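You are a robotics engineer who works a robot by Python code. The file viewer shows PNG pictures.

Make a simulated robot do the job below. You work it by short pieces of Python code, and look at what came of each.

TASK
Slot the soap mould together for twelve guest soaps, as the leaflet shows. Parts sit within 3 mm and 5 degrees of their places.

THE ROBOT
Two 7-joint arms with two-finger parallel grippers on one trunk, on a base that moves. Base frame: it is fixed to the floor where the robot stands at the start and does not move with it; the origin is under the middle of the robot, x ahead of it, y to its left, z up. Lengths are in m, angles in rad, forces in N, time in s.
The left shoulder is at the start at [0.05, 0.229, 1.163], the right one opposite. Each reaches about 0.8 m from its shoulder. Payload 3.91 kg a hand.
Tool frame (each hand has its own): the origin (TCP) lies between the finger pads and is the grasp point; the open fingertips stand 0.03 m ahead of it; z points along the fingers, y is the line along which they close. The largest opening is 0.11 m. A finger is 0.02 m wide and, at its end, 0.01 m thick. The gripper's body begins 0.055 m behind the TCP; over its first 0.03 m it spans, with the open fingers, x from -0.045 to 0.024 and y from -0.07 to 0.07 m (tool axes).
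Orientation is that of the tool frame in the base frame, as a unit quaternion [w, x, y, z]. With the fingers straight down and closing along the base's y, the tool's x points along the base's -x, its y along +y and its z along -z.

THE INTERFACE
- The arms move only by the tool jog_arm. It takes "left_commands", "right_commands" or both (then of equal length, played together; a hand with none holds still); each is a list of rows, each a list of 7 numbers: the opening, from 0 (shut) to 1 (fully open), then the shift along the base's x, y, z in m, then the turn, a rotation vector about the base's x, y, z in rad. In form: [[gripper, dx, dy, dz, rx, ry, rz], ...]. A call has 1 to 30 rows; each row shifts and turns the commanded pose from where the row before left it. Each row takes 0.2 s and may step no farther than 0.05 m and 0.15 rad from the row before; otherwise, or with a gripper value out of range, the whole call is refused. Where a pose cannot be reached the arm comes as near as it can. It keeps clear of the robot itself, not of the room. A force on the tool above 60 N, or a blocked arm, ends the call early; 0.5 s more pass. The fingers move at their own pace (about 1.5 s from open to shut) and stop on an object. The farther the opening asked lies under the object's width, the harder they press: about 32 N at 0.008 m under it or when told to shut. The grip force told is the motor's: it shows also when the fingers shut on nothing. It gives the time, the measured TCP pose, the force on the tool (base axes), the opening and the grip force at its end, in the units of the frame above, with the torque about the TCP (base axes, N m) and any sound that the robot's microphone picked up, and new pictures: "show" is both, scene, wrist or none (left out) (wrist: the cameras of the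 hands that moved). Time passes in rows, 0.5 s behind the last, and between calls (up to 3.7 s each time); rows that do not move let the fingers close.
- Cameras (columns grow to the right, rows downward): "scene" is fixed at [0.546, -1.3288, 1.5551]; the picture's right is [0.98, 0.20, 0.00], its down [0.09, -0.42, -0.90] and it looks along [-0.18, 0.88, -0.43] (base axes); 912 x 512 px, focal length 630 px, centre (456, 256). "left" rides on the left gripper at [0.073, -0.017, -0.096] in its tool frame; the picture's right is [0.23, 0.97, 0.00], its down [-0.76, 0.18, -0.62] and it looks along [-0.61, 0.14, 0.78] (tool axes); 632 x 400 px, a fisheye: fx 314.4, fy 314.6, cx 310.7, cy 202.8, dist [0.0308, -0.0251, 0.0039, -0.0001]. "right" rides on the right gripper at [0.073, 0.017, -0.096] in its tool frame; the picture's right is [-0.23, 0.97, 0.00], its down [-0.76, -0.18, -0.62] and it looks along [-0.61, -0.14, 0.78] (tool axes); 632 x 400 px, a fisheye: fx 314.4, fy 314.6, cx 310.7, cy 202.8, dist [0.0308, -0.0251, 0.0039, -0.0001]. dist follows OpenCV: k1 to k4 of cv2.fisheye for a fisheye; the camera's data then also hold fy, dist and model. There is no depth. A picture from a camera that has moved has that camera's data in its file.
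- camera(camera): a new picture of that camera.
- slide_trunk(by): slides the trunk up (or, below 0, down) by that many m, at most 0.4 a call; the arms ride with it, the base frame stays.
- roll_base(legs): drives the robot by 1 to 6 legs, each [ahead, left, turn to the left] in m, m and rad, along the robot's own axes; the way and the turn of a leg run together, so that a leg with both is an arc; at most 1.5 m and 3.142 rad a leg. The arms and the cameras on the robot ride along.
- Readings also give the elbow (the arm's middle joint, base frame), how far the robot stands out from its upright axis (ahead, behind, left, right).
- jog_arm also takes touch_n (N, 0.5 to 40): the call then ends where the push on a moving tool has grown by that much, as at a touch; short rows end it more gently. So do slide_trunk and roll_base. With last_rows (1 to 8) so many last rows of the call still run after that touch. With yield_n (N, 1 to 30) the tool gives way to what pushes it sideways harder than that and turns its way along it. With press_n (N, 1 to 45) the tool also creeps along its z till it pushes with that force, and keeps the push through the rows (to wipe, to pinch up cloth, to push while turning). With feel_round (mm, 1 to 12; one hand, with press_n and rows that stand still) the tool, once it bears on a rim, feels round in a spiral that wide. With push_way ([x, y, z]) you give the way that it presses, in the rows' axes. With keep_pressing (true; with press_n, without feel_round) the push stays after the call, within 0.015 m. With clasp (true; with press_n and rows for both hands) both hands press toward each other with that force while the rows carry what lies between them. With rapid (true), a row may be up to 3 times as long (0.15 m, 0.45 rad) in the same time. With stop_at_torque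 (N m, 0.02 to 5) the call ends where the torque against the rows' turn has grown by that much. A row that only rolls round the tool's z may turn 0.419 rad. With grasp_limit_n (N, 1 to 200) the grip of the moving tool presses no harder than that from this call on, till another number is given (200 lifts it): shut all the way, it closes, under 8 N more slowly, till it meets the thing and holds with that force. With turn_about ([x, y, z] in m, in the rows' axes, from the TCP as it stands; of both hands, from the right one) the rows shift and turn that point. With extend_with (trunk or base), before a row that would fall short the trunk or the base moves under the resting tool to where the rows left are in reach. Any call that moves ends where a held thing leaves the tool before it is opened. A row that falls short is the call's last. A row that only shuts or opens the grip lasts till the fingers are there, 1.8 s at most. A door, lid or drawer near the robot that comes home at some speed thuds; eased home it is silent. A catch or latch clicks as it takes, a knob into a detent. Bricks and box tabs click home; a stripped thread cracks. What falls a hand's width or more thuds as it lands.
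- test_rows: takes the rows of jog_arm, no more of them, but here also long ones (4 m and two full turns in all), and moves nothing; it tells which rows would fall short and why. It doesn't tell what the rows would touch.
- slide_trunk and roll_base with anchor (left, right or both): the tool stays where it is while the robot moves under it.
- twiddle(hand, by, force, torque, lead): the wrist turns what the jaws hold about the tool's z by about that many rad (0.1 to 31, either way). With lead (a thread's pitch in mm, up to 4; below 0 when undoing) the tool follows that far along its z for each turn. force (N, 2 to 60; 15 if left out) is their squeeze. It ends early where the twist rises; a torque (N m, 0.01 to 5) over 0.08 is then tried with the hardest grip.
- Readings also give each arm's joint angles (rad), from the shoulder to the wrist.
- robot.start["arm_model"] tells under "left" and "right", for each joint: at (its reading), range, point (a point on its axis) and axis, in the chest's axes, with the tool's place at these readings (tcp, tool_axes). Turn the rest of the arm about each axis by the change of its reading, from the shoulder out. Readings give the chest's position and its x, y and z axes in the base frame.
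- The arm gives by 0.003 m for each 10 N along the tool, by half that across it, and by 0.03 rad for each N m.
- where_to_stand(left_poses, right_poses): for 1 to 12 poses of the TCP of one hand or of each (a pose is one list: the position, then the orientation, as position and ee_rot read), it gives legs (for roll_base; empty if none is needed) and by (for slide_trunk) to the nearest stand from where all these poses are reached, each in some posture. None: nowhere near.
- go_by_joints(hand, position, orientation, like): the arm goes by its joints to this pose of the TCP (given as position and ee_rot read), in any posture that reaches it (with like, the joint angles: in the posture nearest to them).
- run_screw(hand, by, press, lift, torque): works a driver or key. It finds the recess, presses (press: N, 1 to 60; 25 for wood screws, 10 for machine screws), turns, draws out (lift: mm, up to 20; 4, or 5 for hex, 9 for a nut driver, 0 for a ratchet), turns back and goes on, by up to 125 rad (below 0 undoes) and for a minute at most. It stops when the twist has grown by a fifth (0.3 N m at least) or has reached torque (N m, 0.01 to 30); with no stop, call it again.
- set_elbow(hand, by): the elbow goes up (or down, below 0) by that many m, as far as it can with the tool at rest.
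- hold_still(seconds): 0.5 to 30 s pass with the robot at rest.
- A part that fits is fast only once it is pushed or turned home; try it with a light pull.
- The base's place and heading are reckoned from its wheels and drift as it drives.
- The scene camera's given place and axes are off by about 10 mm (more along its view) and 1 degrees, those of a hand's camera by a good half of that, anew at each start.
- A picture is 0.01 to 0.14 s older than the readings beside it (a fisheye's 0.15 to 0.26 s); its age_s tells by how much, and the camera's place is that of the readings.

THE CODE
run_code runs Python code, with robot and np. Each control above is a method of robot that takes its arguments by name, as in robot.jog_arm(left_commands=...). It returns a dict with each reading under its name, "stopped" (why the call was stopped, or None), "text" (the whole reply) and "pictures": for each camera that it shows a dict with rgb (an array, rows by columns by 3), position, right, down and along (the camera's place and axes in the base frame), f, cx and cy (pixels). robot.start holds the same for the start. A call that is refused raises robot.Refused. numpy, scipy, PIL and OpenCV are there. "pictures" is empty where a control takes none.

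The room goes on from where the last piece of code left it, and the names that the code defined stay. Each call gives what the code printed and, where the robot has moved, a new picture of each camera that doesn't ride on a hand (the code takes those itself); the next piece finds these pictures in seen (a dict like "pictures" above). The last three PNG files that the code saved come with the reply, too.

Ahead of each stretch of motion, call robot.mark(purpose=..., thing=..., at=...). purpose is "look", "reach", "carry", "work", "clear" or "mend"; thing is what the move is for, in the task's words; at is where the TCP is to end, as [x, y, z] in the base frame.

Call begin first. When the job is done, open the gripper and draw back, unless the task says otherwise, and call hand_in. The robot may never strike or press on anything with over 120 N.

Request:
begin()

```text
The code runs in /workdir/runs/start0.
clock: 0.0
left_position: [0.4734, 0.1154, 1.0894]
left_ee_rot: [0.001, 0.0, 1.0, 0.0]
left_wrist_force: [-0.2, -0.2, -0.3]
left_torque: [-0.03, 0.01, -0.03]
left_finger_gap: 0.1102
left_grasp_force: 0.0
left_joint angles: [1.768, 0.531, -1.477, 1.6, -1.393, 1.758, -2.046]
left_elbow: [0.3203, 0.3694, 1.2169]
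right_position: [0.2898, -0.1988, 1.1721]
right_ee_rot: [0.0, 0.0, 1.0, 0.0]
right_wrist_force: [-0.8, -1.0, -0.1]
right_torque: [0.02, -0.02, 0.0]
right_finger_gap: 0.11
right_grasp_force: 0.1
right_joint angles: [-0.164, 2.384, 0.735, 2.192, -0.667, 1.421, -2.208]
right_elbow: [0.1011, -0.4314, 1.3917]
trunk travel left (down, up): [-0.383, 0.12]
robot x, y, heading: [0.0021, 0.0025, 0.006]
stands out: [0.52, 0.295, 0.432, 0.504]
chest position: [0.0001, 0.0006, 1.1643]
chest axes: [[1.0, 0.0, 0.0], [0.0, 1.0, 0.0], [0.0, 0.0, 1.0]]
at 0 s; pictures: scene
```

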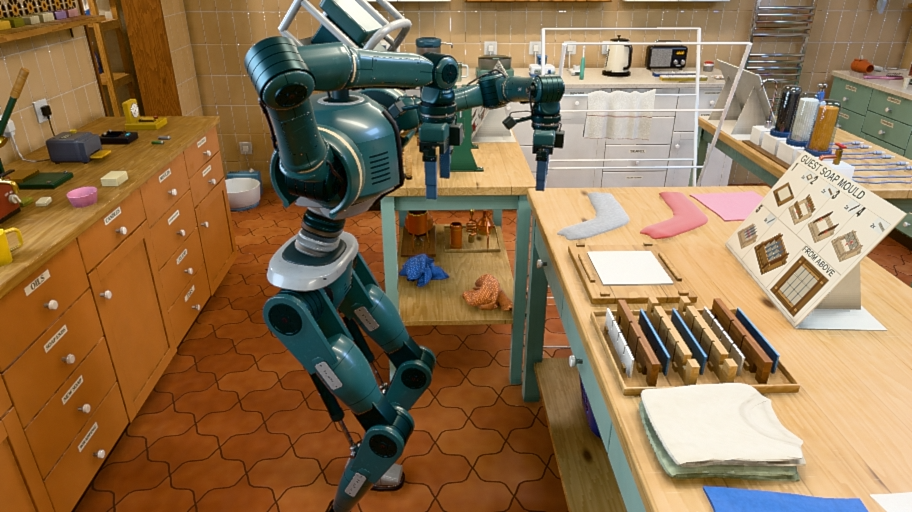

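```python
from PIL import Image
import cv2
print(robot.start.keys())
P={}
for c in ['scene','left','right']:
    r=robot.camera(camera=c)
    p=r['pictures'][c]; P[c]=p
    print(c,{k:v for k,v in p.items() if k!='rgb'})
    Image.fromarray(p['rgb']).save(f'{c}0.png')
im=Image.fromarray(P['scene']['rgb'])
im.crop((710,135,912,345)).resize((1212,1260),Image.LANCZOS).save('a.png')
im.crop((555,225,815,410)).resize((1300,925),Image.LANCZOS).save('b.png')
Image.fromarray(np.hstack([P['left']['rgb'],P['right']['rgb']])).save('c.png')
print(robot.start['arm_model'])
```

```text
dict_keys(['stopped', 'text', 'clock', 'left_position', 'left_ee_rot', 'left_wrist_force', 'left_torque', 'left_finger_gap', 'left_grasp_force', 'left_joint angles', 'left_elbow', 'right_position', 'right_ee_rot', 'right_wrist_force', 'right_torque', 'right_finger_gap', 'right_grasp_force', 'right_joint angles', 'right_elbow', 'trunk travel left (down, up)', 'robot x, y, heading', 'stands out', 'chest position', 'chest axes', 'pictures', 'arm_model'])
scene {'position': array([ 0.546 , -1.3288,  1.5551]), 'right': array([0.9793, 0.2024, 0.    ]), 'down': array([ 0.0869, -0.4207, -0.903 ]), 'along': array([-0.1827,  0.8843, -0.4296]), 'f': 629.6, 'cx': 456.0, 'cy': 256.0, 'age_s': 0.068}
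left {'position': array([0.4013, 0.0985, 1.1848]), 'right': array([-0.2276,  0.9737, -0.    ]), 'down': array([0.7617, 0.178 , 0.623 ]), 'along': array([ 0.6066,  0.1418, -0.7823]), 'f': 314.4, 'cx': 310.7, 'cy': 202.8, 'fy': 314.6, 'dist': array([ 0.0308, -0.0251,  0.0039, -0.0001]), 'model': 'fisheye', 'age_s': 0.19}
right {'position': array([ 0.2188, -0.1821,  1.2681]), 'right': array([0.2266, 0.974 , 0.0013]), 'down': array([ 0.7616, -0.178 ,  0.6231]), 'along': array([ 0.6071, -0.1402, -0.7822]), 'f': 314.4, 'cx': 310.7, 'cy': 202.8, 'fy': 314.6, 'dist': array([ 0.0308, -0.0251,  0.0039, -0.0001]), 'model': 'fisheye', 'age_s': 0.218}
{'left': {'at': [1.76802, 0.52988, -1.47585, 1.60047, -1.39207, 1.75824, -2.04587], 'range': [[-1.15192, 2.96706], [-0.40143, 2.56563], [-2.56563, 2.56563], [0.03491, 2.51327], [-2.86234, 2.86234], [-2.00713, 2.00713], [-3.00197, 3.00197]], 'point': [[0.05, 0.1646, 0.0], [0.05, 0.229, 0.0], [0.1287, 0.276, 0.0157], [0.3218, 0.3685, 0.0563], [0.3821, 0.2942, 0.0777], [0.4738, 0.116, 0.1157], [0.4739, 0.116, 0.0607]], 'axis': [[0.0, -1.0, 0.0], [-0.196, 0.0, 0.9806], [-0.8461, -0.5055, -0.1691], [0.2421, -0.0818, -0.9668], [-0.4495, 0.8736, -0.1865], [0.8892, 0.4576, 0.0001], [-0.0002, 0.0002, 1.0]], 'slides': [False, False, False, False, False, False, False], 'tcp': [0.4739, 0.116, -0.0743], 'tool_axes': [[-1.0, -0.0002, -0.0002], [-0.0002, 1.0, -0.0002], [0.0002, -0.0002, -1.0]]}, 'right': {'at': [-0.16476, 2.38482, 0.73409, 2.19213, -0.66741, 1.42157, -2.20714], 'range': [[-1.15192, 2.96706], [-0.40143, 2.56563], [-2.56563, 2.56563], [0.03491, 2.51327], [-2.86234, 2.86234], [-2.00713, 2.00713], [-3.00197, 3.00197]], 'point': [[0.05, -0.1646, 0.0], [0.05, -0.229, 0.0], [0.0611, -0.2928, 0.0667], [0.1031, -0.4321, 0.229], [0.1709, -0.3612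, 0.2303], [0.2907, -0.1989, 0.2002], [0.2907, -0.1988, 0.1452]], 'axis': [[0.0, -1.0, 0.0], [-0.9864, 0.0, 0.1641], [0.1193, -0.6865, 0.7172], [-0.5772, 0.5398, 0.6127], [0.5874, 0.7957, -0.1478], [-0.8045, 0.594, 0.0006], [0.0001, 0.0012, -1.0]], 'slides': [False, False, False, False, False, False, False], 'tcp': [0.2907, -0.1986, 0.0102], 'tool_axes': [[-1.0, -0.0003, -0.0001], [-0.0003, 1.0, 0.0012], [0.0001, 0.0012, -1.0]]}}
at 0 s; pictures: a.png, b.png, c.png
```

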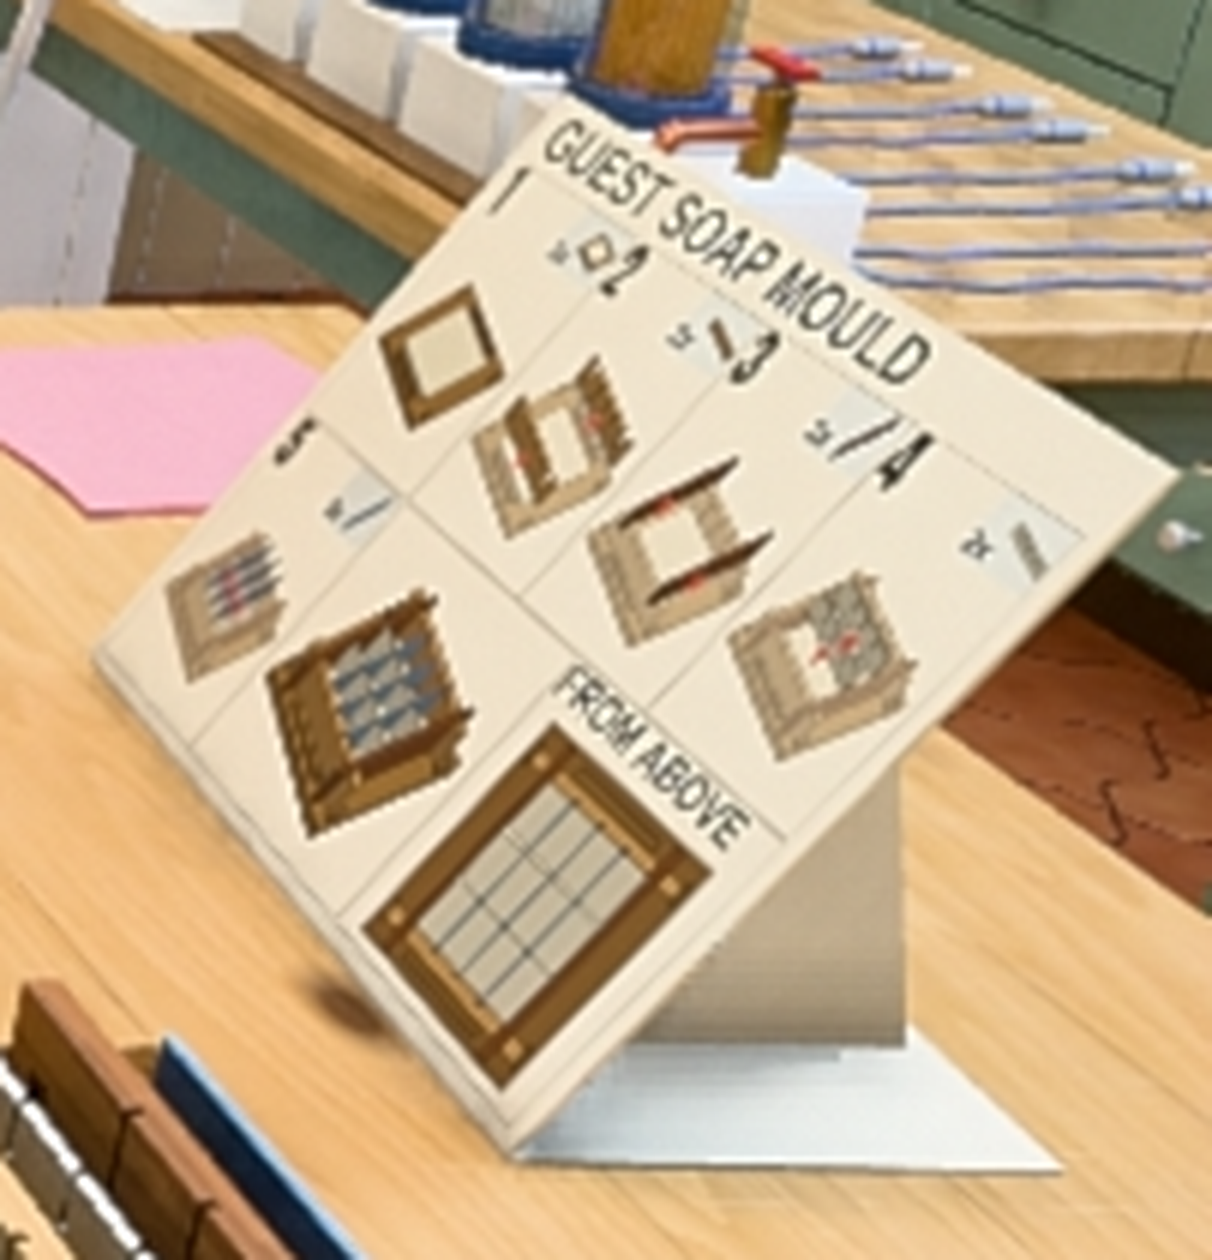

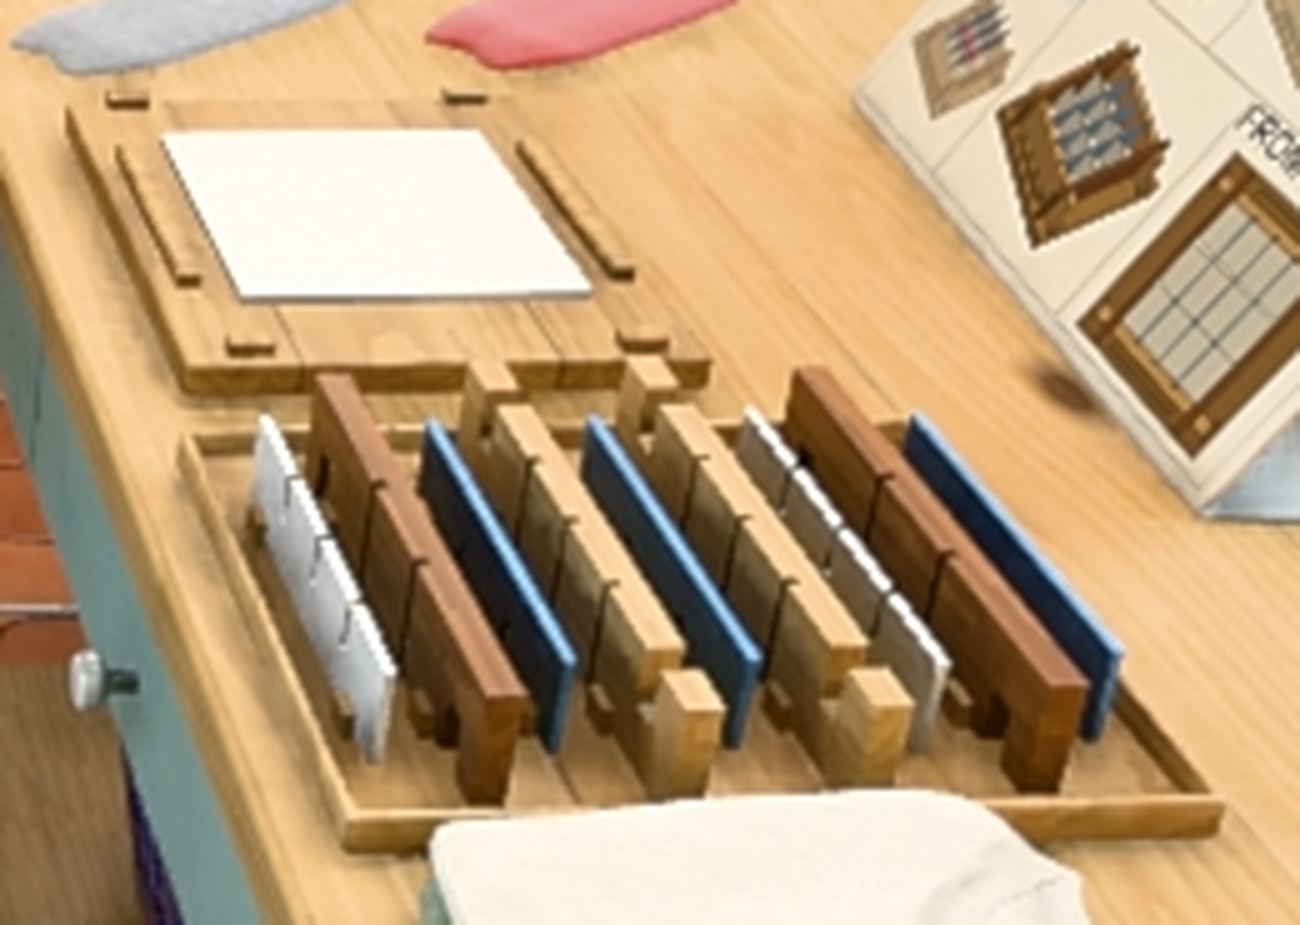

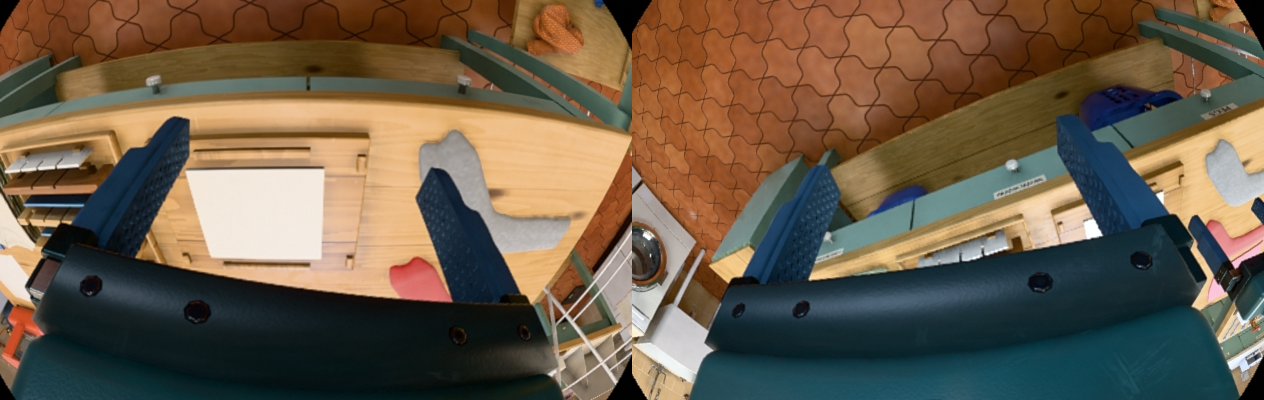

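```python
def grab(c,n=1):
    acc=None
    for i in range(n):
        p=robot.camera(camera=c)['pictures'][c]
        acc=p['rgb'].astype(float) if acc is None else acc+p['rgb']
    p=dict(p); p['rgb']=np.clip(acc/n+0.5,0,255).astype(np.uint8); return p
S0=grab('scene',12); L0=grab('left',8); R0=grab('right',8)
def ray(p,uv):
    uv=np.atleast_2d(np.array(uv,float))
    if p.get('model')=='fisheye':
        K=np.array([[p['f'],0,p['cx']],[0,p['fy'],p['cy']],[0,0,1]])
        xd=(uv[:,0]-p['cx'])/p['f']; yd=(uv[:,1]-p['cy'])/p['fy']
        rd=np.hypot(xd,yd); th=rd.copy(); k=p['dist']
        for i in range(20):
            t2=th*th
            fth=th*(1+k[0]*t2+k[1]*t2**2+k[2]*t2**3+k[3]*t2**4)-rd
            d=1+3*k[0]*t2+5*k[1]*t2**2+7*k[2]*t2**3+9*k[3]*t2**4
            th-=fth/d
        s=np.sin(th)/np.maximum(rd,1e-9)
        v=np.stack([xd*s,yd*s,np.cos(th)],1)
    else:
        v=np.stack([(uv[:,0]-p['cx'])/p['f'],(uv[:,1]-p['cy'])/p['f'],np.ones(len(uv))],1)
    M=np.stack([p['right'],p['down'],p['along']],0)
    d=v@M
    return d/np.linalg.norm(d,axis=1,keepdims=True)
def proj(p,X):
    X=np.array(X,float); sh=X.shape[:-1]; X=X.reshape(-1,3)
    M=np.stack([p['right'],p['down'],p['along']],0)
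    v=(X-p['position'])@M.T
    if p.get('model')=='fisheye':
        r=np.hypot(v[:,0],v[:,1]); th=np.arctan2(r,v[:,2]); k=p['dist']; t2=th*th
        td=th*(1+k[0]*t2+k[1]*t2**2+k[2]*t2**3+k[3]*t2**4)
        s=td/np.maximum(r,1e-12)
        uv=np.stack([p['cx']+p['f']*v[:,0]*s,p['cy']+p['fy']*v[:,1]*s],1)
    else:
        uv=np.stack([p['cx']+p['f']*v[:,0]/v[:,2],p['cy']+p['f']*v[:,1]/v[:,2]],1)
    return uv.reshape(sh+(2,))
def onz(p,uv,z):
    d=ray(p,uv); t=(z-p['position'][2])/d[:,2]
    return p['position']+d*t[:,None]
def tri(obs):
    A=np.zeros((3,3)); b=np.zeros(3)
    for p,uv in obs:
        d=ray(p,uv)[0]; Mx=np.eye(3)-np.outer(d,d); A+=Mx; b+=Mx@p['position']
    X=np.linalg.solve(A,b)
    return X,[np.round(proj(p,X)-uv,1) for p,uv in obs]
def crop(p,box,s,name):
    Image.fromarray(p['rgb']).crop(box).resize((int((box[2]-box[0])*s),int((box[3]-box[1])*s)),Image.BICUBIC).save(name)
src=np.float32([[562,95],[1180,470],[510,1160],[92,655]])/6+[710,135]-0.5
dst=np.float32([[0,0],[1400,0],[1400,1100],[0,1100]])
H=cv2.getPerspectiveTransform(np.float32(src),dst)
Image.fromarray(cv2.warpPerspective(S0['rgb'],H,(1400,1100),flags=cv2.INTER_LANCZOS4)).save('a.png')
crop(S0,(555,225,815,410),6,'b.png')
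crop(L0,(0,90,400,300),4,'c.png')
```

```text
at 0 s; pictures: a.png, b.png, c.png
```

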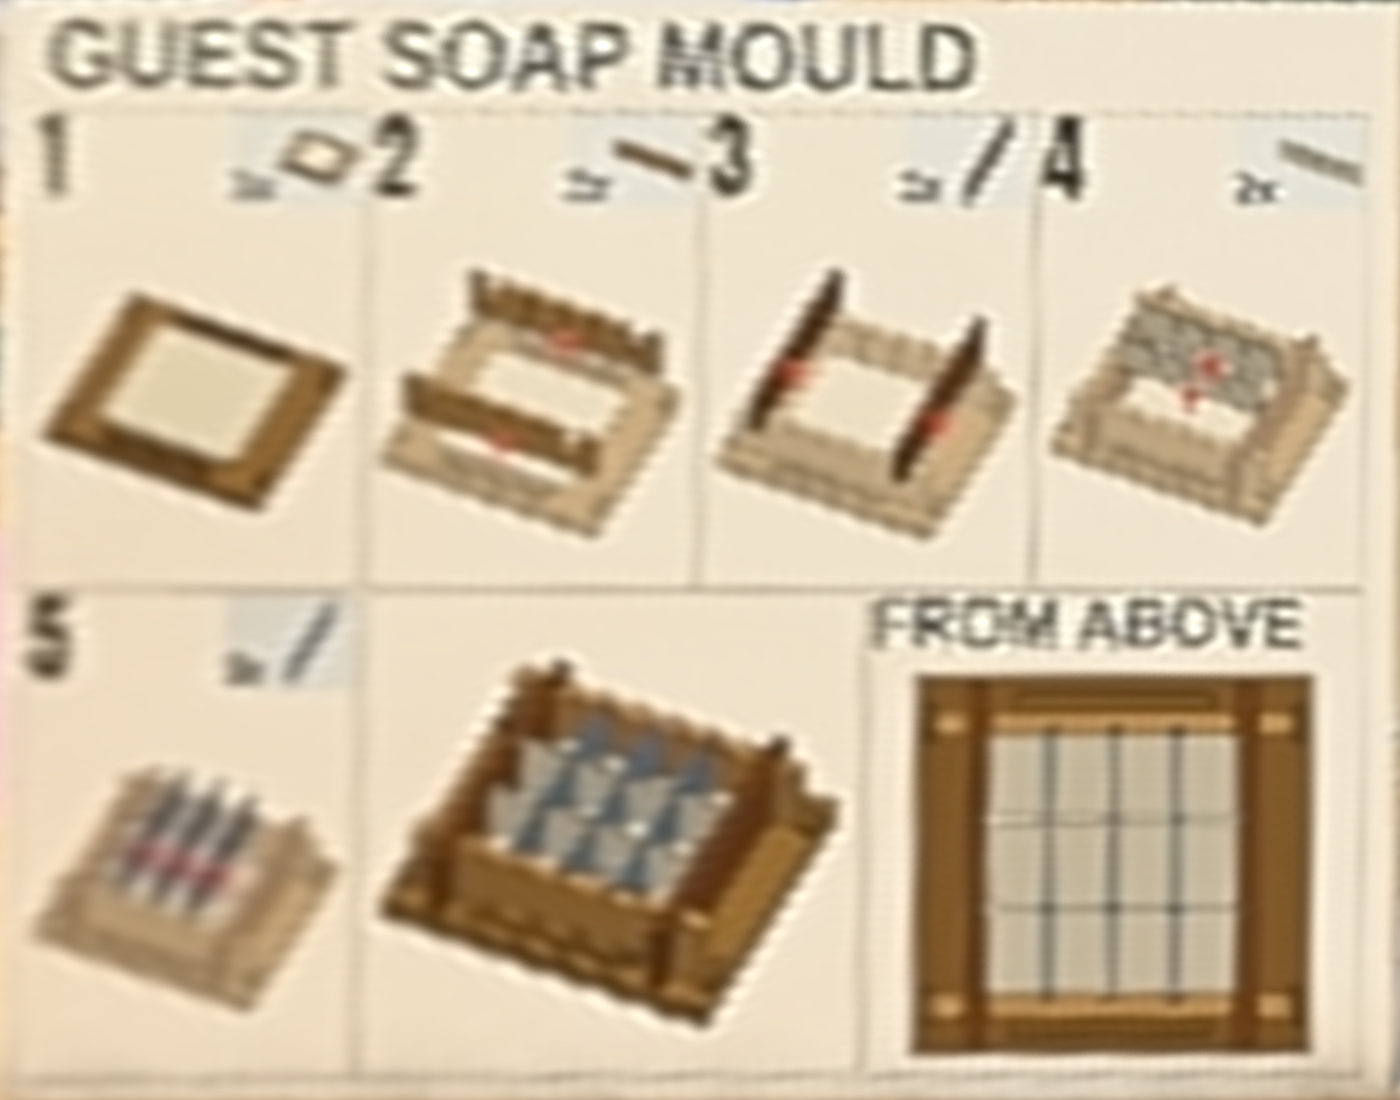

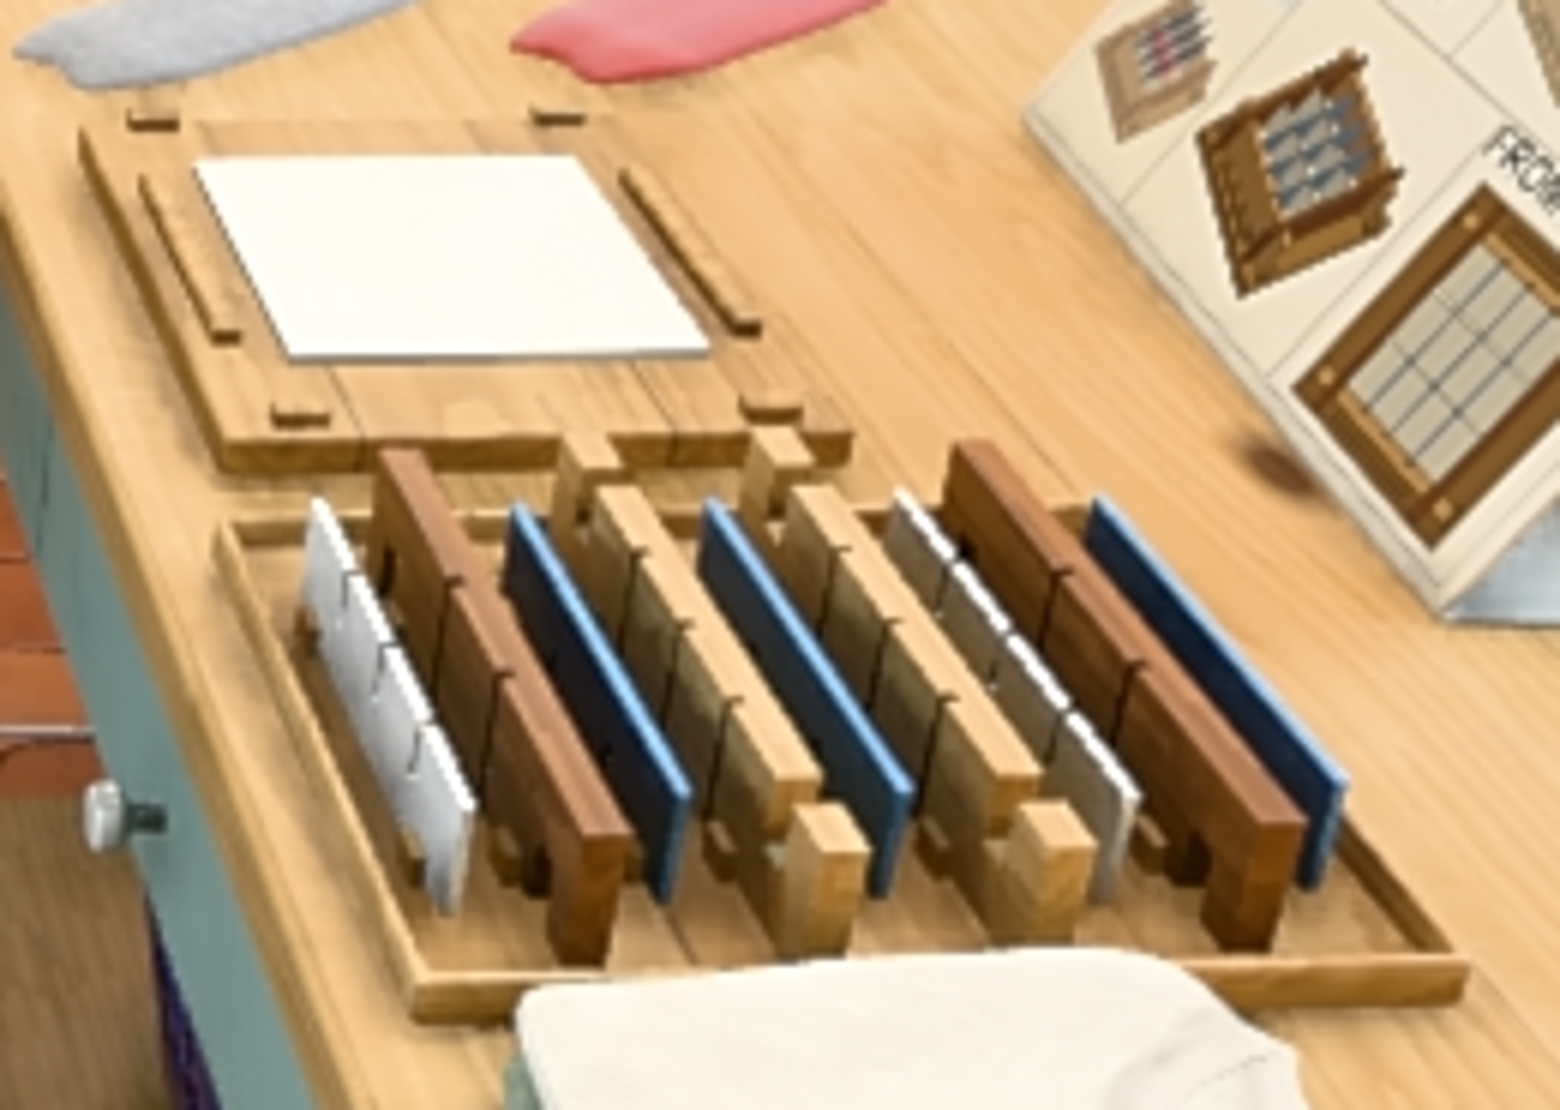

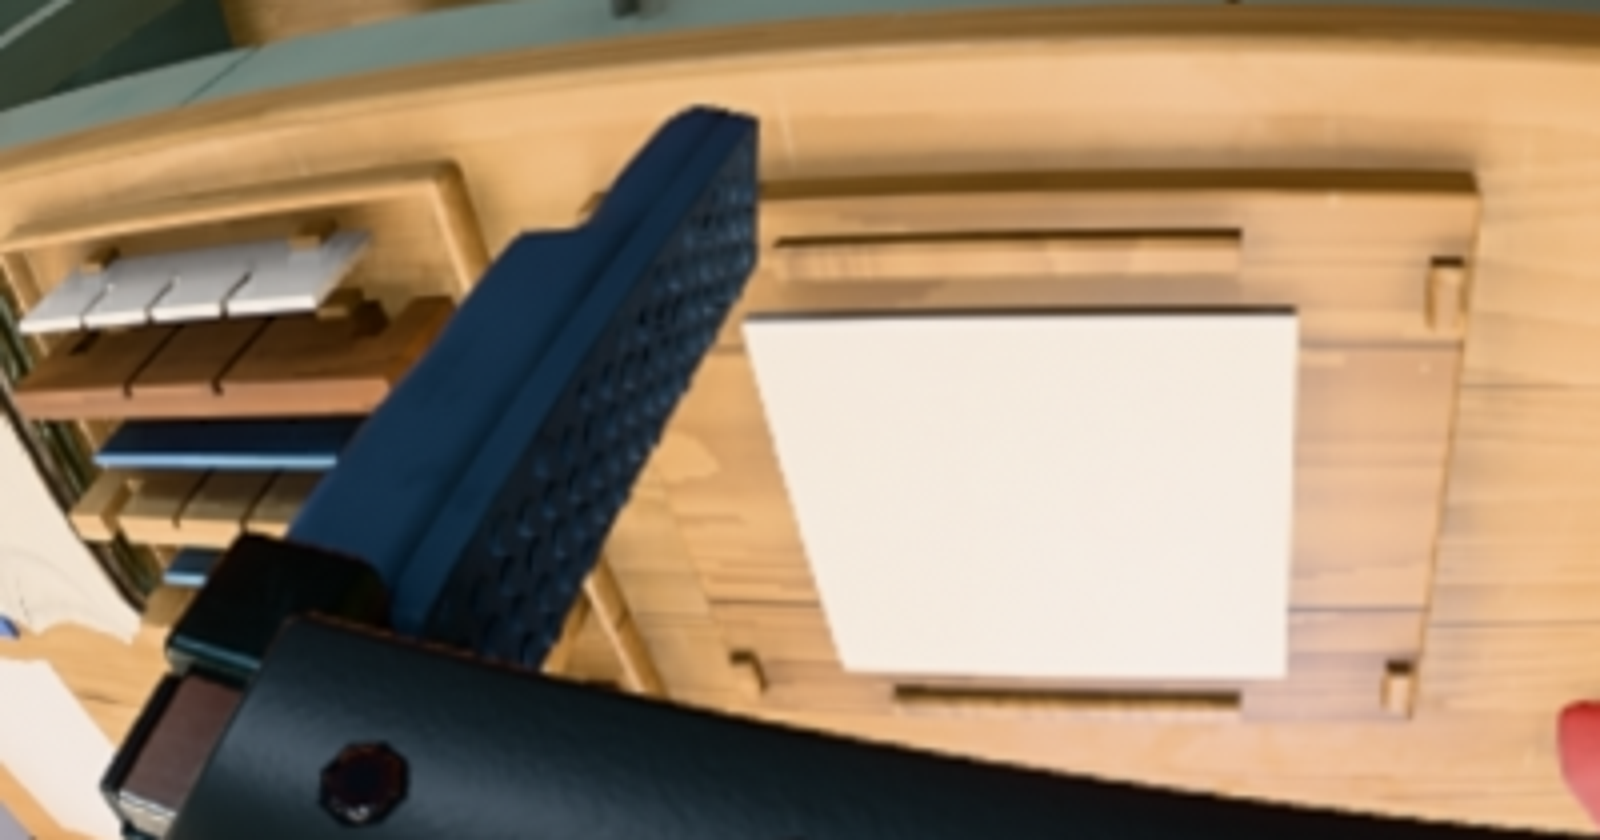

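```python
def sb(u,v): return np.array([555+u/6,225+v/6])-0.0
def lc(u,v): return np.array([u/4,90+v/4])-0.0
pairs={'plate -x +y':((192,160),(1297,316)),'plate +x +y':((577,155),(1286,677)),'plate -x -y':((290,355),(744,322)),'plate +x -y':((711,347),(845,668)),
'base -x+y':((84,122),(1478,195)),'white1 top +y':((318,498),(318,305)),'white1 top -y':((470,803),(22,328)),'tray':((218,522),(447,168))}
for k,(a,b) in pairs.items():
    X,e=tri([(S0,sb(*a)),(L0,lc(*b))]); print(k,X.round(4),e)
crop(R0,(250,130,632,300),4,'c.png')
```

```text
plate -x +y [0.5815 0.1563 0.8807] [array([ 1.3, -0.7]), array([-0.1, -3.1])]
plate +x +y [0.7384 0.1936 0.8788] [array([0., 0.]), array([0. , 0.1])]
plate -x -y [ 0.622  -0.0052  0.876 ] [array([ 1.5, -0.8]), array([-0.1, -3. ])]
plate +x -y [0.7776 0.0307 0.8758] [array([ 0.2, -0.1]), array([-0. , -0.3])]
base -x+y [0.5349 0.196  0.8759] [array([ 1.1, -0.5]), array([ 0. , -2.8])]
white1 top +y [ 0.6291 -0.1511  0.8966] [array([ 1.8, -0.8]), array([-0.2, -3.1])]
white1 top -y [ 0.6715 -0.3275  0.8947] [array([ 1.5, -0.6]), array([-0.1, -1.8])]
tray [ 0.5959 -0.1153  0.8611] [array([ 0.8, -0.3]), array([-0. , -1.4])]
at 0 s; pictures: c.png
```

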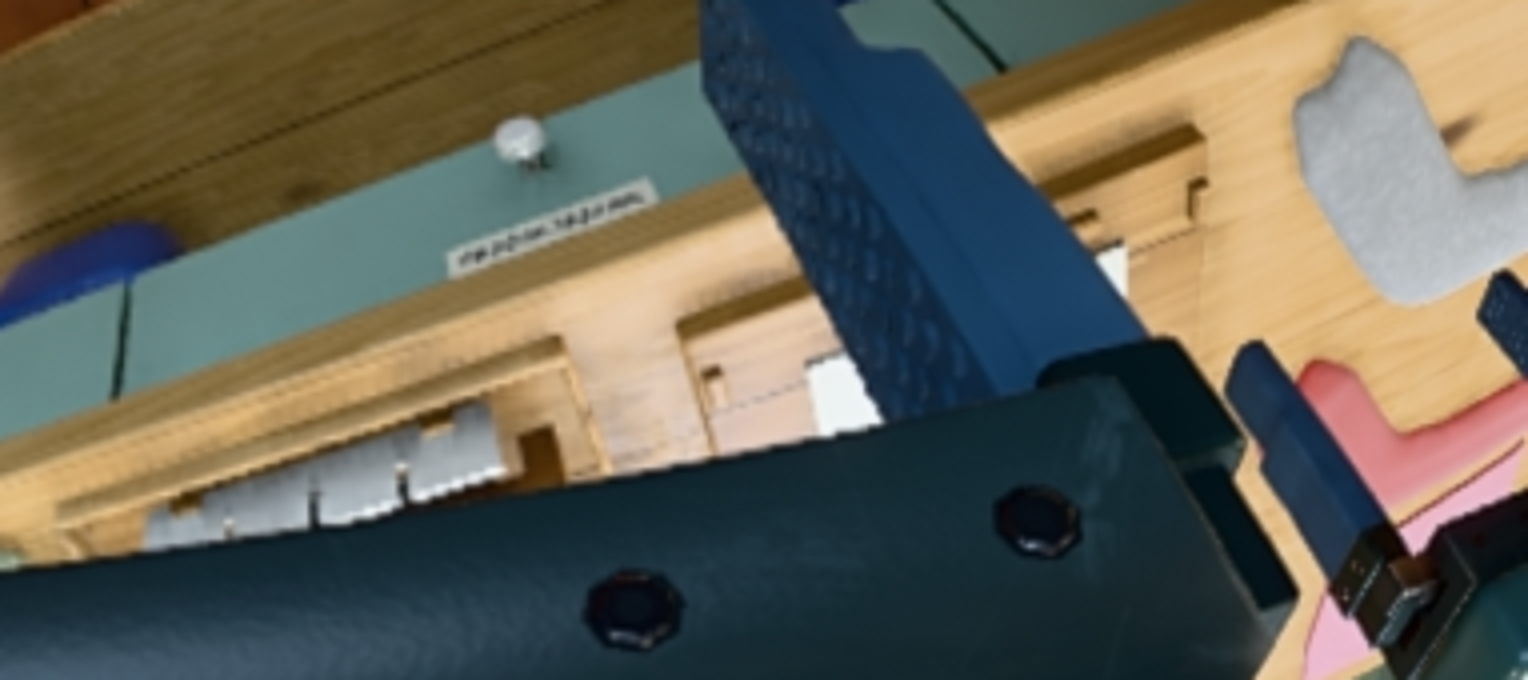

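```python
from scipy.spatial.transform import Rotation as Rot
th=np.radians(13.5)
def T2(X,th=None):
    th=np.radians(13.5) if th is None else th
    X=np.atleast_2d(X); return X@Rot.from_euler('z',th).as_matrix()
def B2(X,th=None):
    th=np.radians(13.5) if th is None else th
    return np.array(X)@Rot.from_euler('z',th).as_matrix().T
print('edge',T2(onz(S0,[(529,190),(570,290),(657,505)],0.852)).round(3))
def ony(p,uv,y):
    d=ray(p,uv); t=(y-p['position'][1])/d[:,1]; return p['position']+d*t[:,None]
print('knee',ony(S0,[(436,362)],0.12).round(3),ony(S0,[(416,425)],-0.14).round(3),'chest',ony(S0,[(403,165)],0).round(3),'foot',ony(S0,[(404,480)],0.12).round(3))
tops={'w1':((318,498),(470,803),.897),'d1':((400,450),(607,835),.912),'b1':((520,505),(683,797),.897),'l1':((585,433),(838,852),.912),'b2':((712,500),(905,793),.897),'l2':((770,428),(1068,847),.912),'w2':((900,490),(1135,797),.897),'d2':((975,441),(1283,823),.912),'b3':((1097,498),(1342,785),.897)}
for k,(a,b,z) in tops.items():
    print(k,T2(onz(S0,[sb(*a),sb(*b)],z)).round(4).tolist())
R00=np.diag([-1.,1,-1])
def Ryaw(psi): return Rot.from_euler('z',psi).as_matrix()@R00
def quat(R):
    q=Rot.from_matrix(R).as_quat(); return [q[3],q[0],q[1],q[2]]
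poses=[]
for (u,v,ps) in [(0.576,-.385,-90),(0.83,-.385,-90),(0.80,-.385,-270),(0.77,-.067,-90),(0.595,-.067,-270),(0.683,0.025,-180),(0.683,-0.16,-180)]:
    poses.append(list(B2([u,v,0.91]))+quat(Ryaw(th+np.radians(ps))))
print(robot.where_to_stand(right_poses=poses)['text'])
crop(S0,(230,180,680,512),3,'a.png')
```

```text
edge [[ 0.527  0.562  0.852]
 [ 0.528 -0.136  0.852]
 [ 0.527 -0.774  0.852]]
knee [[0.188 0.12  0.511]] [[ 0.199 -0.14   0.502]] chest [[0.148 0.    1.127]] foot [[0.076 0.12  0.04 ]]
w1 [[0.5718, -0.2978, 0.897], [0.572, -0.4805, 0.897]]
d1 [[0.6003, -0.2916, 0.912], [0.5993, -0.5192, 0.912]]
b1 [[0.6401, -0.3048, 0.897], [0.6373, -0.4795, 0.897]]
l1 [[0.668, -0.2818, 0.912], [0.6633, -0.5296, 0.912]]
b2 [[0.7074, -0.3035, 0.897], [0.7053, -0.4795, 0.897]]
l2 [[0.7337, -0.2803, 0.912], [0.7309, -0.5293, 0.912]]
w2 [[0.7749, -0.2988, 0.897], [0.7741, -0.4838, 0.897]]
d2 [[0.8015, -0.2917, 0.912], [0.7989, -0.5195, 0.912]]
b3 [[0.8408, -0.3064, 0.897], [0.8398, -0.4796, 0.897]]
legs: [[0.225, 0.0, 0.0], [0.0, 0.0, 0.524]]
by: 0.0
at 0 s; pictures: scene, a.png
```

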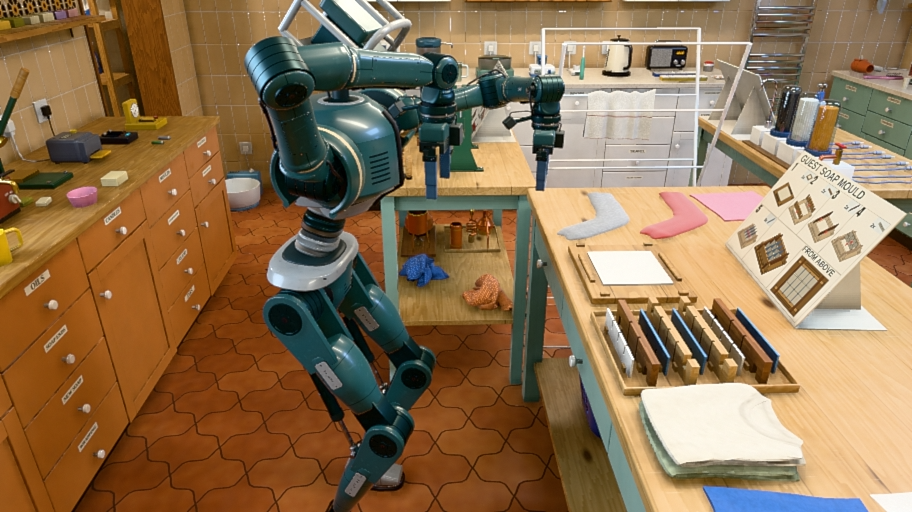

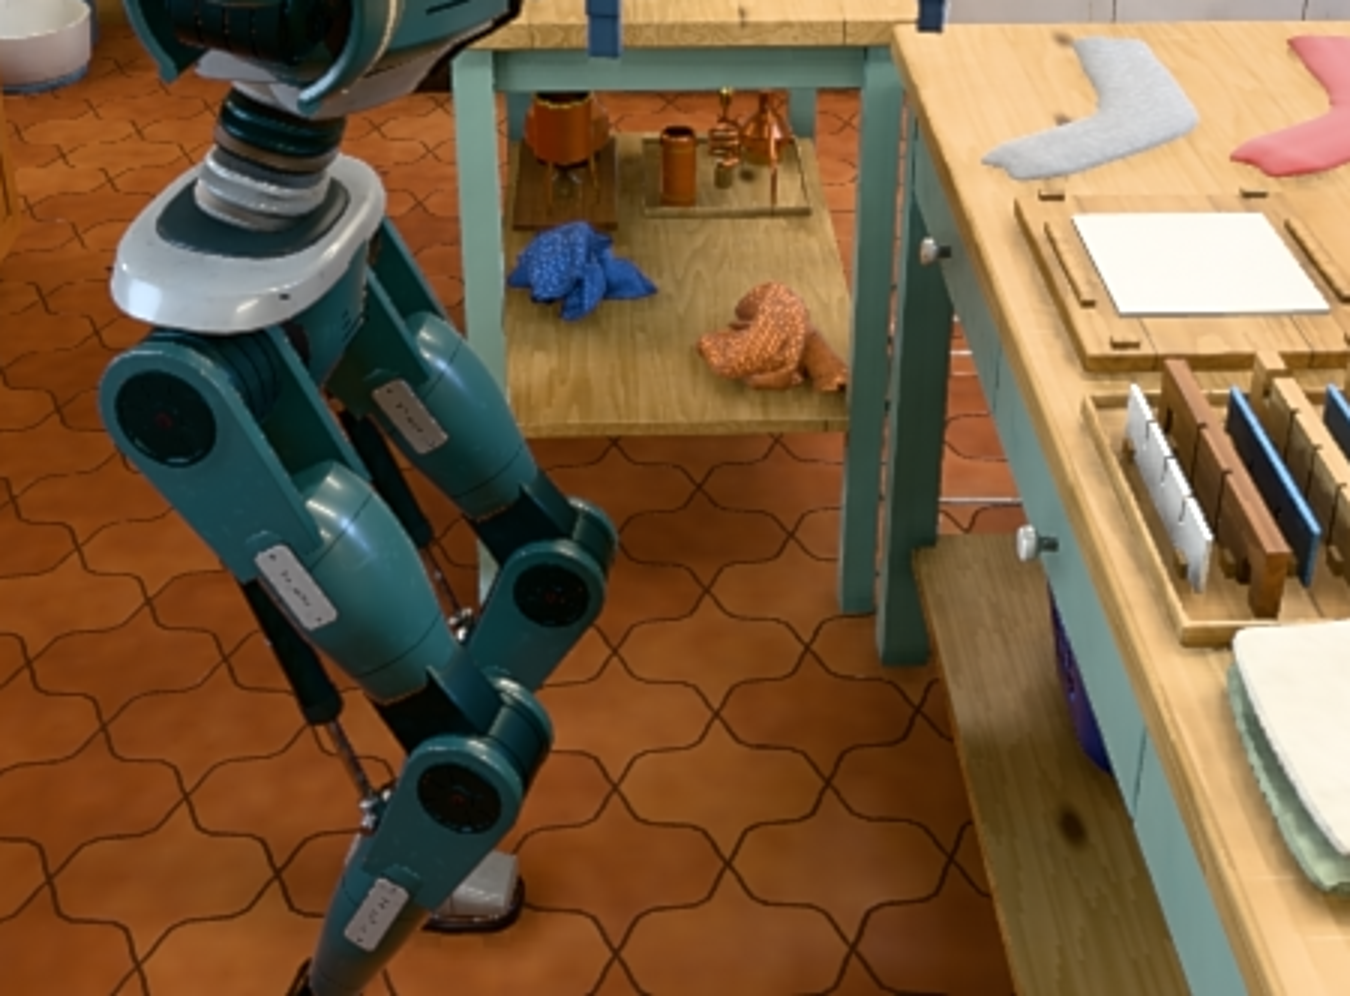

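```python
robot.mark(purpose='reach',thing='mould parts in the rack',at=[0.597,-0.095,1.172])
r=robot.roll_base(legs=[[0.27,0.0,0.23]])
print(r['text'])
LAST=r
L1=grab('left',6); R1=grab('right',6)
Image.fromarray(np.vstack([L1['rgb'][::-1,::-1],R1['rgb'][::-1,::-1]])).resize((1264,1600),Image.BICUBIC).save('a.png')
rc=robot.camera(camera='right'); print(rc.keys()); print(rc['text'])
```

```text
clock: 2.2
left_position: [0.7027, 0.2519, 1.0879]
left_ee_rot: [0.0, -0.117, 0.993, 0.001]
left_wrist_force: [0.5, -0.5, -0.4]
left_torque: [-0.01, 0.04, 0.03]
left_finger_gap: 0.1102
left_grasp_force: 0.0
left_joint angles: [1.768, 0.531, -1.477, 1.6, -1.393, 1.758, -2.046]
left_elbow: [0.495, 0.4618, 1.2204]
right_position: [0.5967, -0.0974, 1.173]
right_ee_rot: [0.0, -0.116, 0.993, 0.001]
right_wrist_force: [0.6, 0.3, 0.3]
right_torque: [0.0, -0.01, 0.02]
right_finger_gap: 0.11
right_grasp_force: 0.0
right_joint angles: [-0.164, 2.386, 0.735, 2.192, -0.667, 1.421, -2.208]
right_elbow: [0.4709, -0.3662, 1.3923]
trunk travel left (down, up): [-0.383, 0.12]
robot x, y, heading: [0.2661, 0.028, 0.235]
stands out: [0.52, 0.295, 0.432, 0.504]
chest position: [0.2677, 0.03, 1.1618]
chest axes: [[0.9732, 0.2301, -0.0004], [-0.2301, 0.9732, 0.0], [0.0004, 0.0001, 1.0]]
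dict_keys(['stopped', 'text', 'taken', 'pictures'])
taken
at 2 s; pictures: scene, a.png
```

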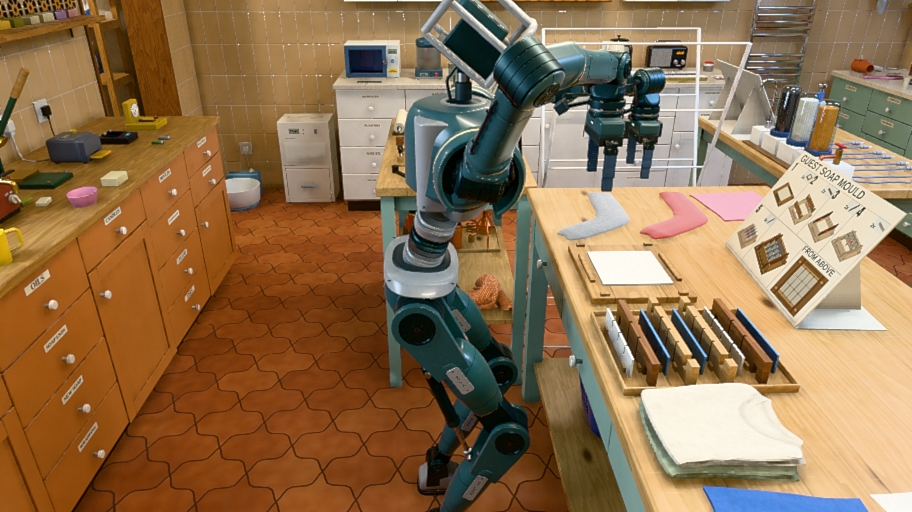

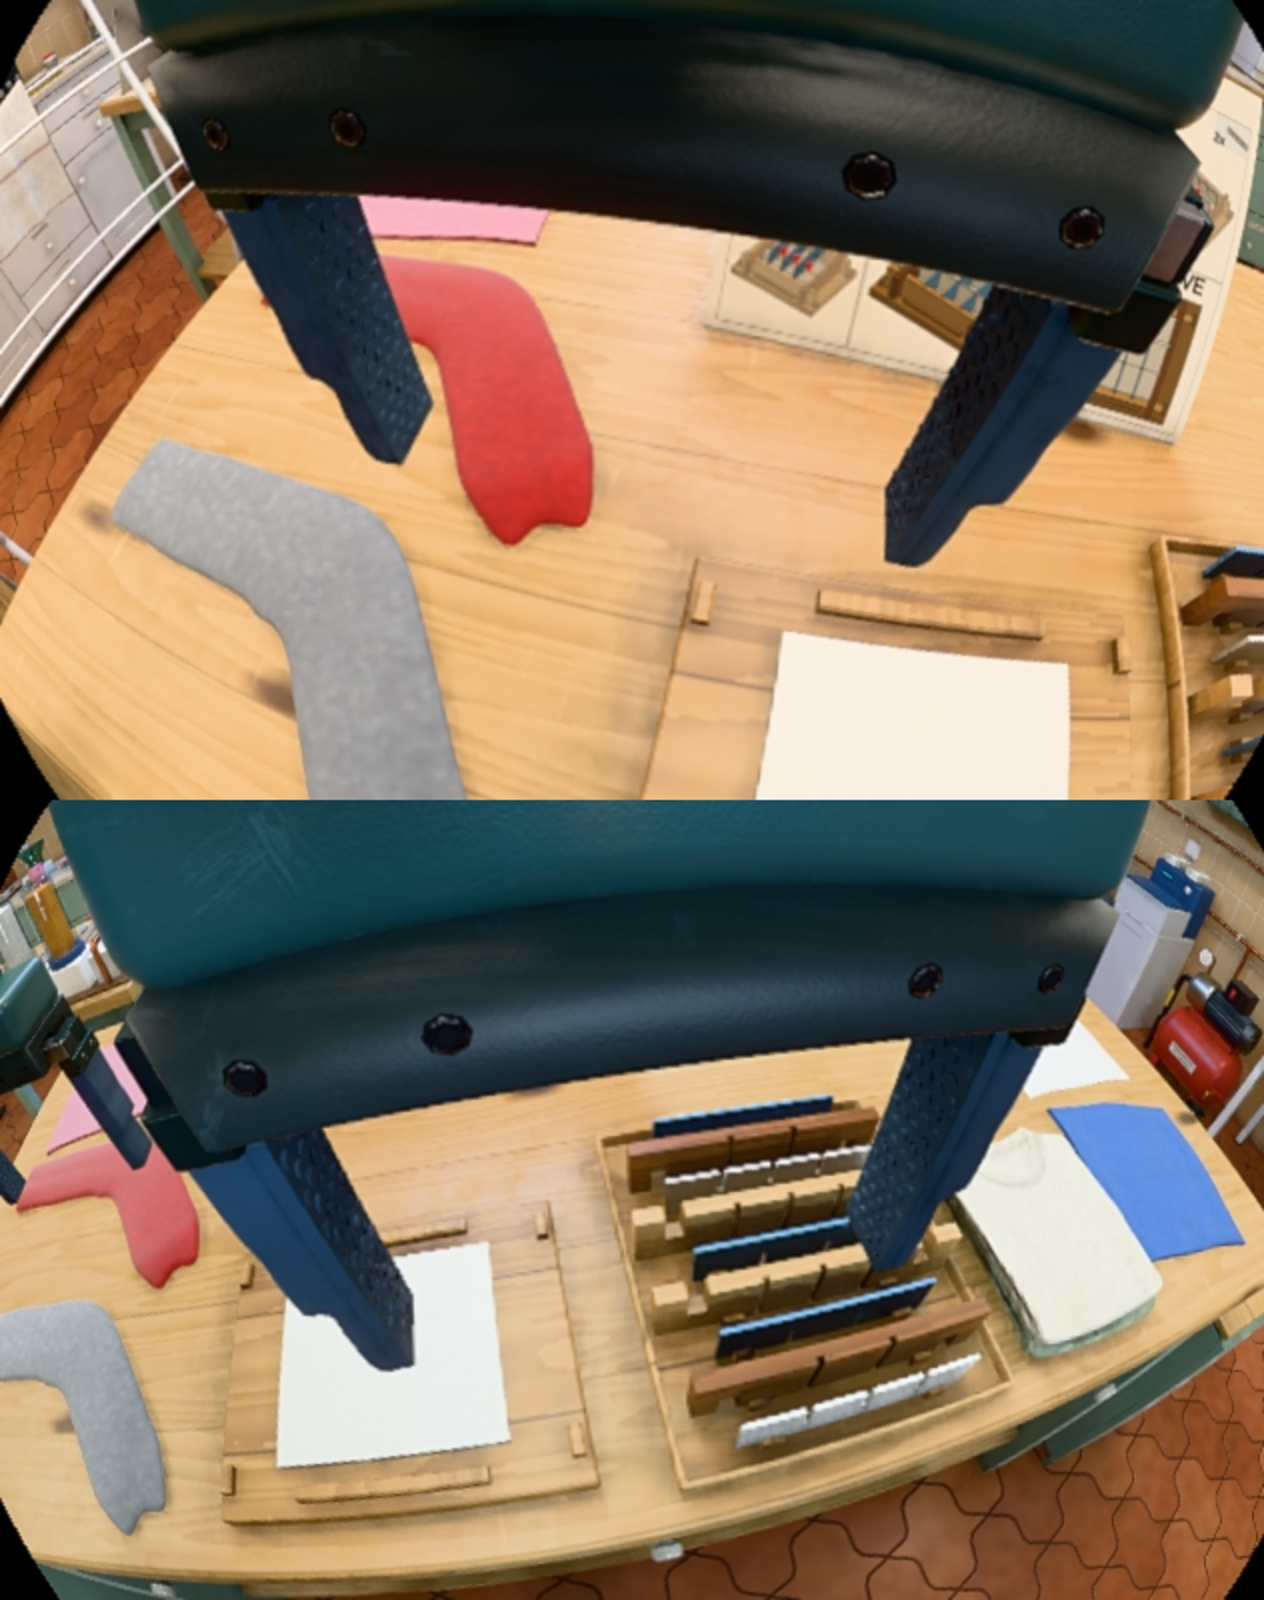

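```python
TH=np.radians(13.5)
RT=Rot.from_euler('z',TH).as_matrix()   # table axes -> base axes
def q2R(q): return Rot.from_quat([q[1],q[2],q[3],q[0]]).as_matrix()
def meas(r,h):
    return RT.T@np.array(r[h+'_position']), RT.T@q2R(r[h+'_ee_rot'])
def ypr(R):
    # yaw (deg) and lean about table u, v (deg)
    A=R@R00.T; yaw=np.arctan2(A[1,0]-A[0,1],A[0,0]+A[1,1]); T=A@Rot.from_euler('z',-yaw).as_matrix()
    return np.degrees(np.r_[yaw,Rot.from_matrix(T).as_rotvec()[:2]])
CMD={}
for h in ['left','right']:
    p,R=meas(LAST,h); CMD[h]=dict(p=p.copy(),yaw=ypr(R)[0],lean=np.zeros(2),g=1.0); print(h,p.round(4),ypr(R).round(2))
def Rof(yaw,lean=(0,0)): return Rot.from_rotvec(np.radians([lean[0],lean[1],0])).as_matrix()@Ryaw(np.radians(yaw))
from scipy.interpolate import PchipInterpolator
def plan(h,wps,vmax=0.04,wmax=0.14,nmin=2,ease=True):
    c=CMD[h]; S=[np.r_[c['p'],c['yaw'],c['lean'],c['g']]]
    for w in wps:
        s=S[-1].copy()
        if 'p' in w: s[:3]=w['p']
        if 'd' in w: s[:3]+=w['d']
        if 'yaw' in w: s[3]=w['yaw']
        if 'dyaw' in w: s[3]+=w['dyaw']
        if 'lean' in w: s[4:6]=w['lean']
        if 'gap' in w: s[6]=w['gap']/0.11
        S.append(s)
    S=np.array(S); D=np.diff(S,axis=0)
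    cost=lambda D:np.maximum(np.linalg.norm(D[:,:3],axis=1)/vmax,np.radians(np.linalg.norm(D[:,3:6],axis=1))/wmax)
    t=np.r_[0,np.cumsum(np.maximum(cost(D),1e-3))]
    f=PchipInterpolator(t,S) if len(S)>2 else (lambda x:S[0]+np.outer(np.array(x)/t[-1],D[0]))
    tt=np.linspace(0,t[-1],600); F=f(tt); L=np.r_[0,np.cumsum(np.maximum(cost(np.diff(F,axis=0)),1e-9))]
    n=max(nmin,int(np.ceil(L[-1]+(1.2 if ease else 0))))
    w=np.ones(n)
    if ease and n>=3: w[0]=w[-1]=0.4
    s=np.r_[0,np.cumsum(w)]/w.sum()*L[-1]
    Q=f(np.interp(s,L,tt)); Q[-1]=S[-1]; Q[0]=S[0]
    rows=[]
    for a,b in zip(Q[:-1],Q[1:]):
        dR=Rot.from_matrix(Rof(b[3],b[4:6])@Rof(a[3],a[4:6]).T).as_rotvec()
        rows.append([float(np.clip(b[6],0,1))]+[float(x) for x in RT@(b[:3]-a[:3])]+[float(x) for x in RT@dR])
    return rows,dict(p=S[-1,:3].copy(),yaw=S[-1,3],lean=S[-1,4:6].copy(),g=S[-1,6])
LOG=[]
def report(r,h='right'):
    p,R=meas(r,h); c=CMD[h]; a=ypr(R); a[0]=(a[0]-c['yaw']+180)%360-180+c['yaw']
    print(h,'p',(p*1000).round(1),'-cmd',((p-c['p'])*1000).round(1),'yaw,lean',a.round(2),'cmdyaw',round(c['yaw'],2),'F',(RT.T@r[h+'_wrist_force']).round(1),'T',(RT.T@r[h+'_torque']).round(2),'gap',r[h+'_finger_gap'],'gf',r[h+'_grasp_force'],'\n  J',r[h+'_joint angles'],'chest',r['chest position'],'stopped',r['stopped'],[ (k,r[k]) for k in r if k not in robot.start])
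    LOG.append((h,p,R,{k:np.copy(v) for k,v in c.items()},r['stopped']))
def move(h,wps,still=0,vmax=0.04,wmax=0.14,nmin=2,ease=True,**kw):
    global LAST
    rows,end=plan(h,wps,vmax,wmax,nmin,ease)
    rows+= [[rows[-1][0],0,0,0,0,0,0]]*still
    r=robot.jog_arm(**{h+'_commands':rows},**kw); LAST=r
    CMD[h]=end
    report(r,h)
    if r['stopped']: CMD[h]['p']=meas(r,h)[0]
    return r
def toT(p):
    q=dict(p)
    for k in ['position','right','down','along']: q[k]=RT.T@np.array(p[k])
    return q
V={}
def snap(name,c='right',n=6):
    p=toT(grab(c,n)); p['cam']=c
    if c!='scene':
        p['tp'],p['tR']=meas(LAST,c); p['cmd']={k:np.copy(v) for k,v in CMD[c].items()}; p['gap']=LAST[c+'_finger_gap']
    V[name]=p; return p
snap('r1'); snap('l1','left'); snap('s1','scene')
for n in ['r1','l1']:
    p=V[n]; print(p['tR'].T@(p['position']-p['tp']),[(p['tR'].T@p[k]).round(4) for k in ['right','down','along']])
rows,e=plan('right',[dict(p=[0.70,-0.33,1.04],yaw=-90,gap=0.06)])
print(len(rows),robot.test_rows(right_commands=rows)['text'])
def longrows(h,seq):
    c=CMD[h]; p=c['p'].copy(); y=c['yaw']; rows=[]
    for u,v,z,yaw in seq:
        rows.append([0.3]+list(RT@(np.array([u,v,z])-p))+[0,0,np.radians(yaw-y)]); p=np.array([u,v,z]); y=yaw
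    return [[float(x) for x in r] for r in rows]
print(robot.test_rows(right_commands=longrows('right',[(0.7,-.33,1.04,-90),(0.73,-.405,0.92,-90),(0.84,-.39,0.91,-90),(0.84,-.39,1.0,-90),(0.77,-0.067,1.0,-90),(0.77,-0.067,.93,-90),(0.667,-.405,1.0,-90),(0.63,-.24,1.02,-180),(0.595,-0.067,1.02,-270),(0.595,-0.067,0.93,-270),(0.6,-0.405,0.92,-270),(0.8,-0.405,0.92,-270)]))['text'])
```

```text
left [0.7421 0.0809 1.0879] [-0.06  0.11 -0.01]
right [ 0.5575 -0.234   1.173 ] [-0.17  0.11 -0.01]
[ 0.07223114  0.01751017 -0.09568216] [array([-0.2265,  0.974 ,  0.0012]), array([-0.763 , -0.1766, -0.6218]), array([-0.6054, -0.1418,  0.7832])]
[ 0.07296228 -0.0182491  -0.09695352] [array([0.2251, 0.9744, 0.0028]), array([-0.7615,  0.1777, -0.6234]), array([-0.6078,  0.1382,  0.7819])]
13 every row is in reach
right hand would fall short: row 3, 5, 6, 7, 9, 10, 11 (row 3: joint 1, 2 at its end (1 is at the shoulder); short by 0.017 m and 0.0 rad; another posture of the arm reaches the last pose; with extend_with the robot looks for a place from which the rows are in reach)
at 2 s; pictures: scene
```

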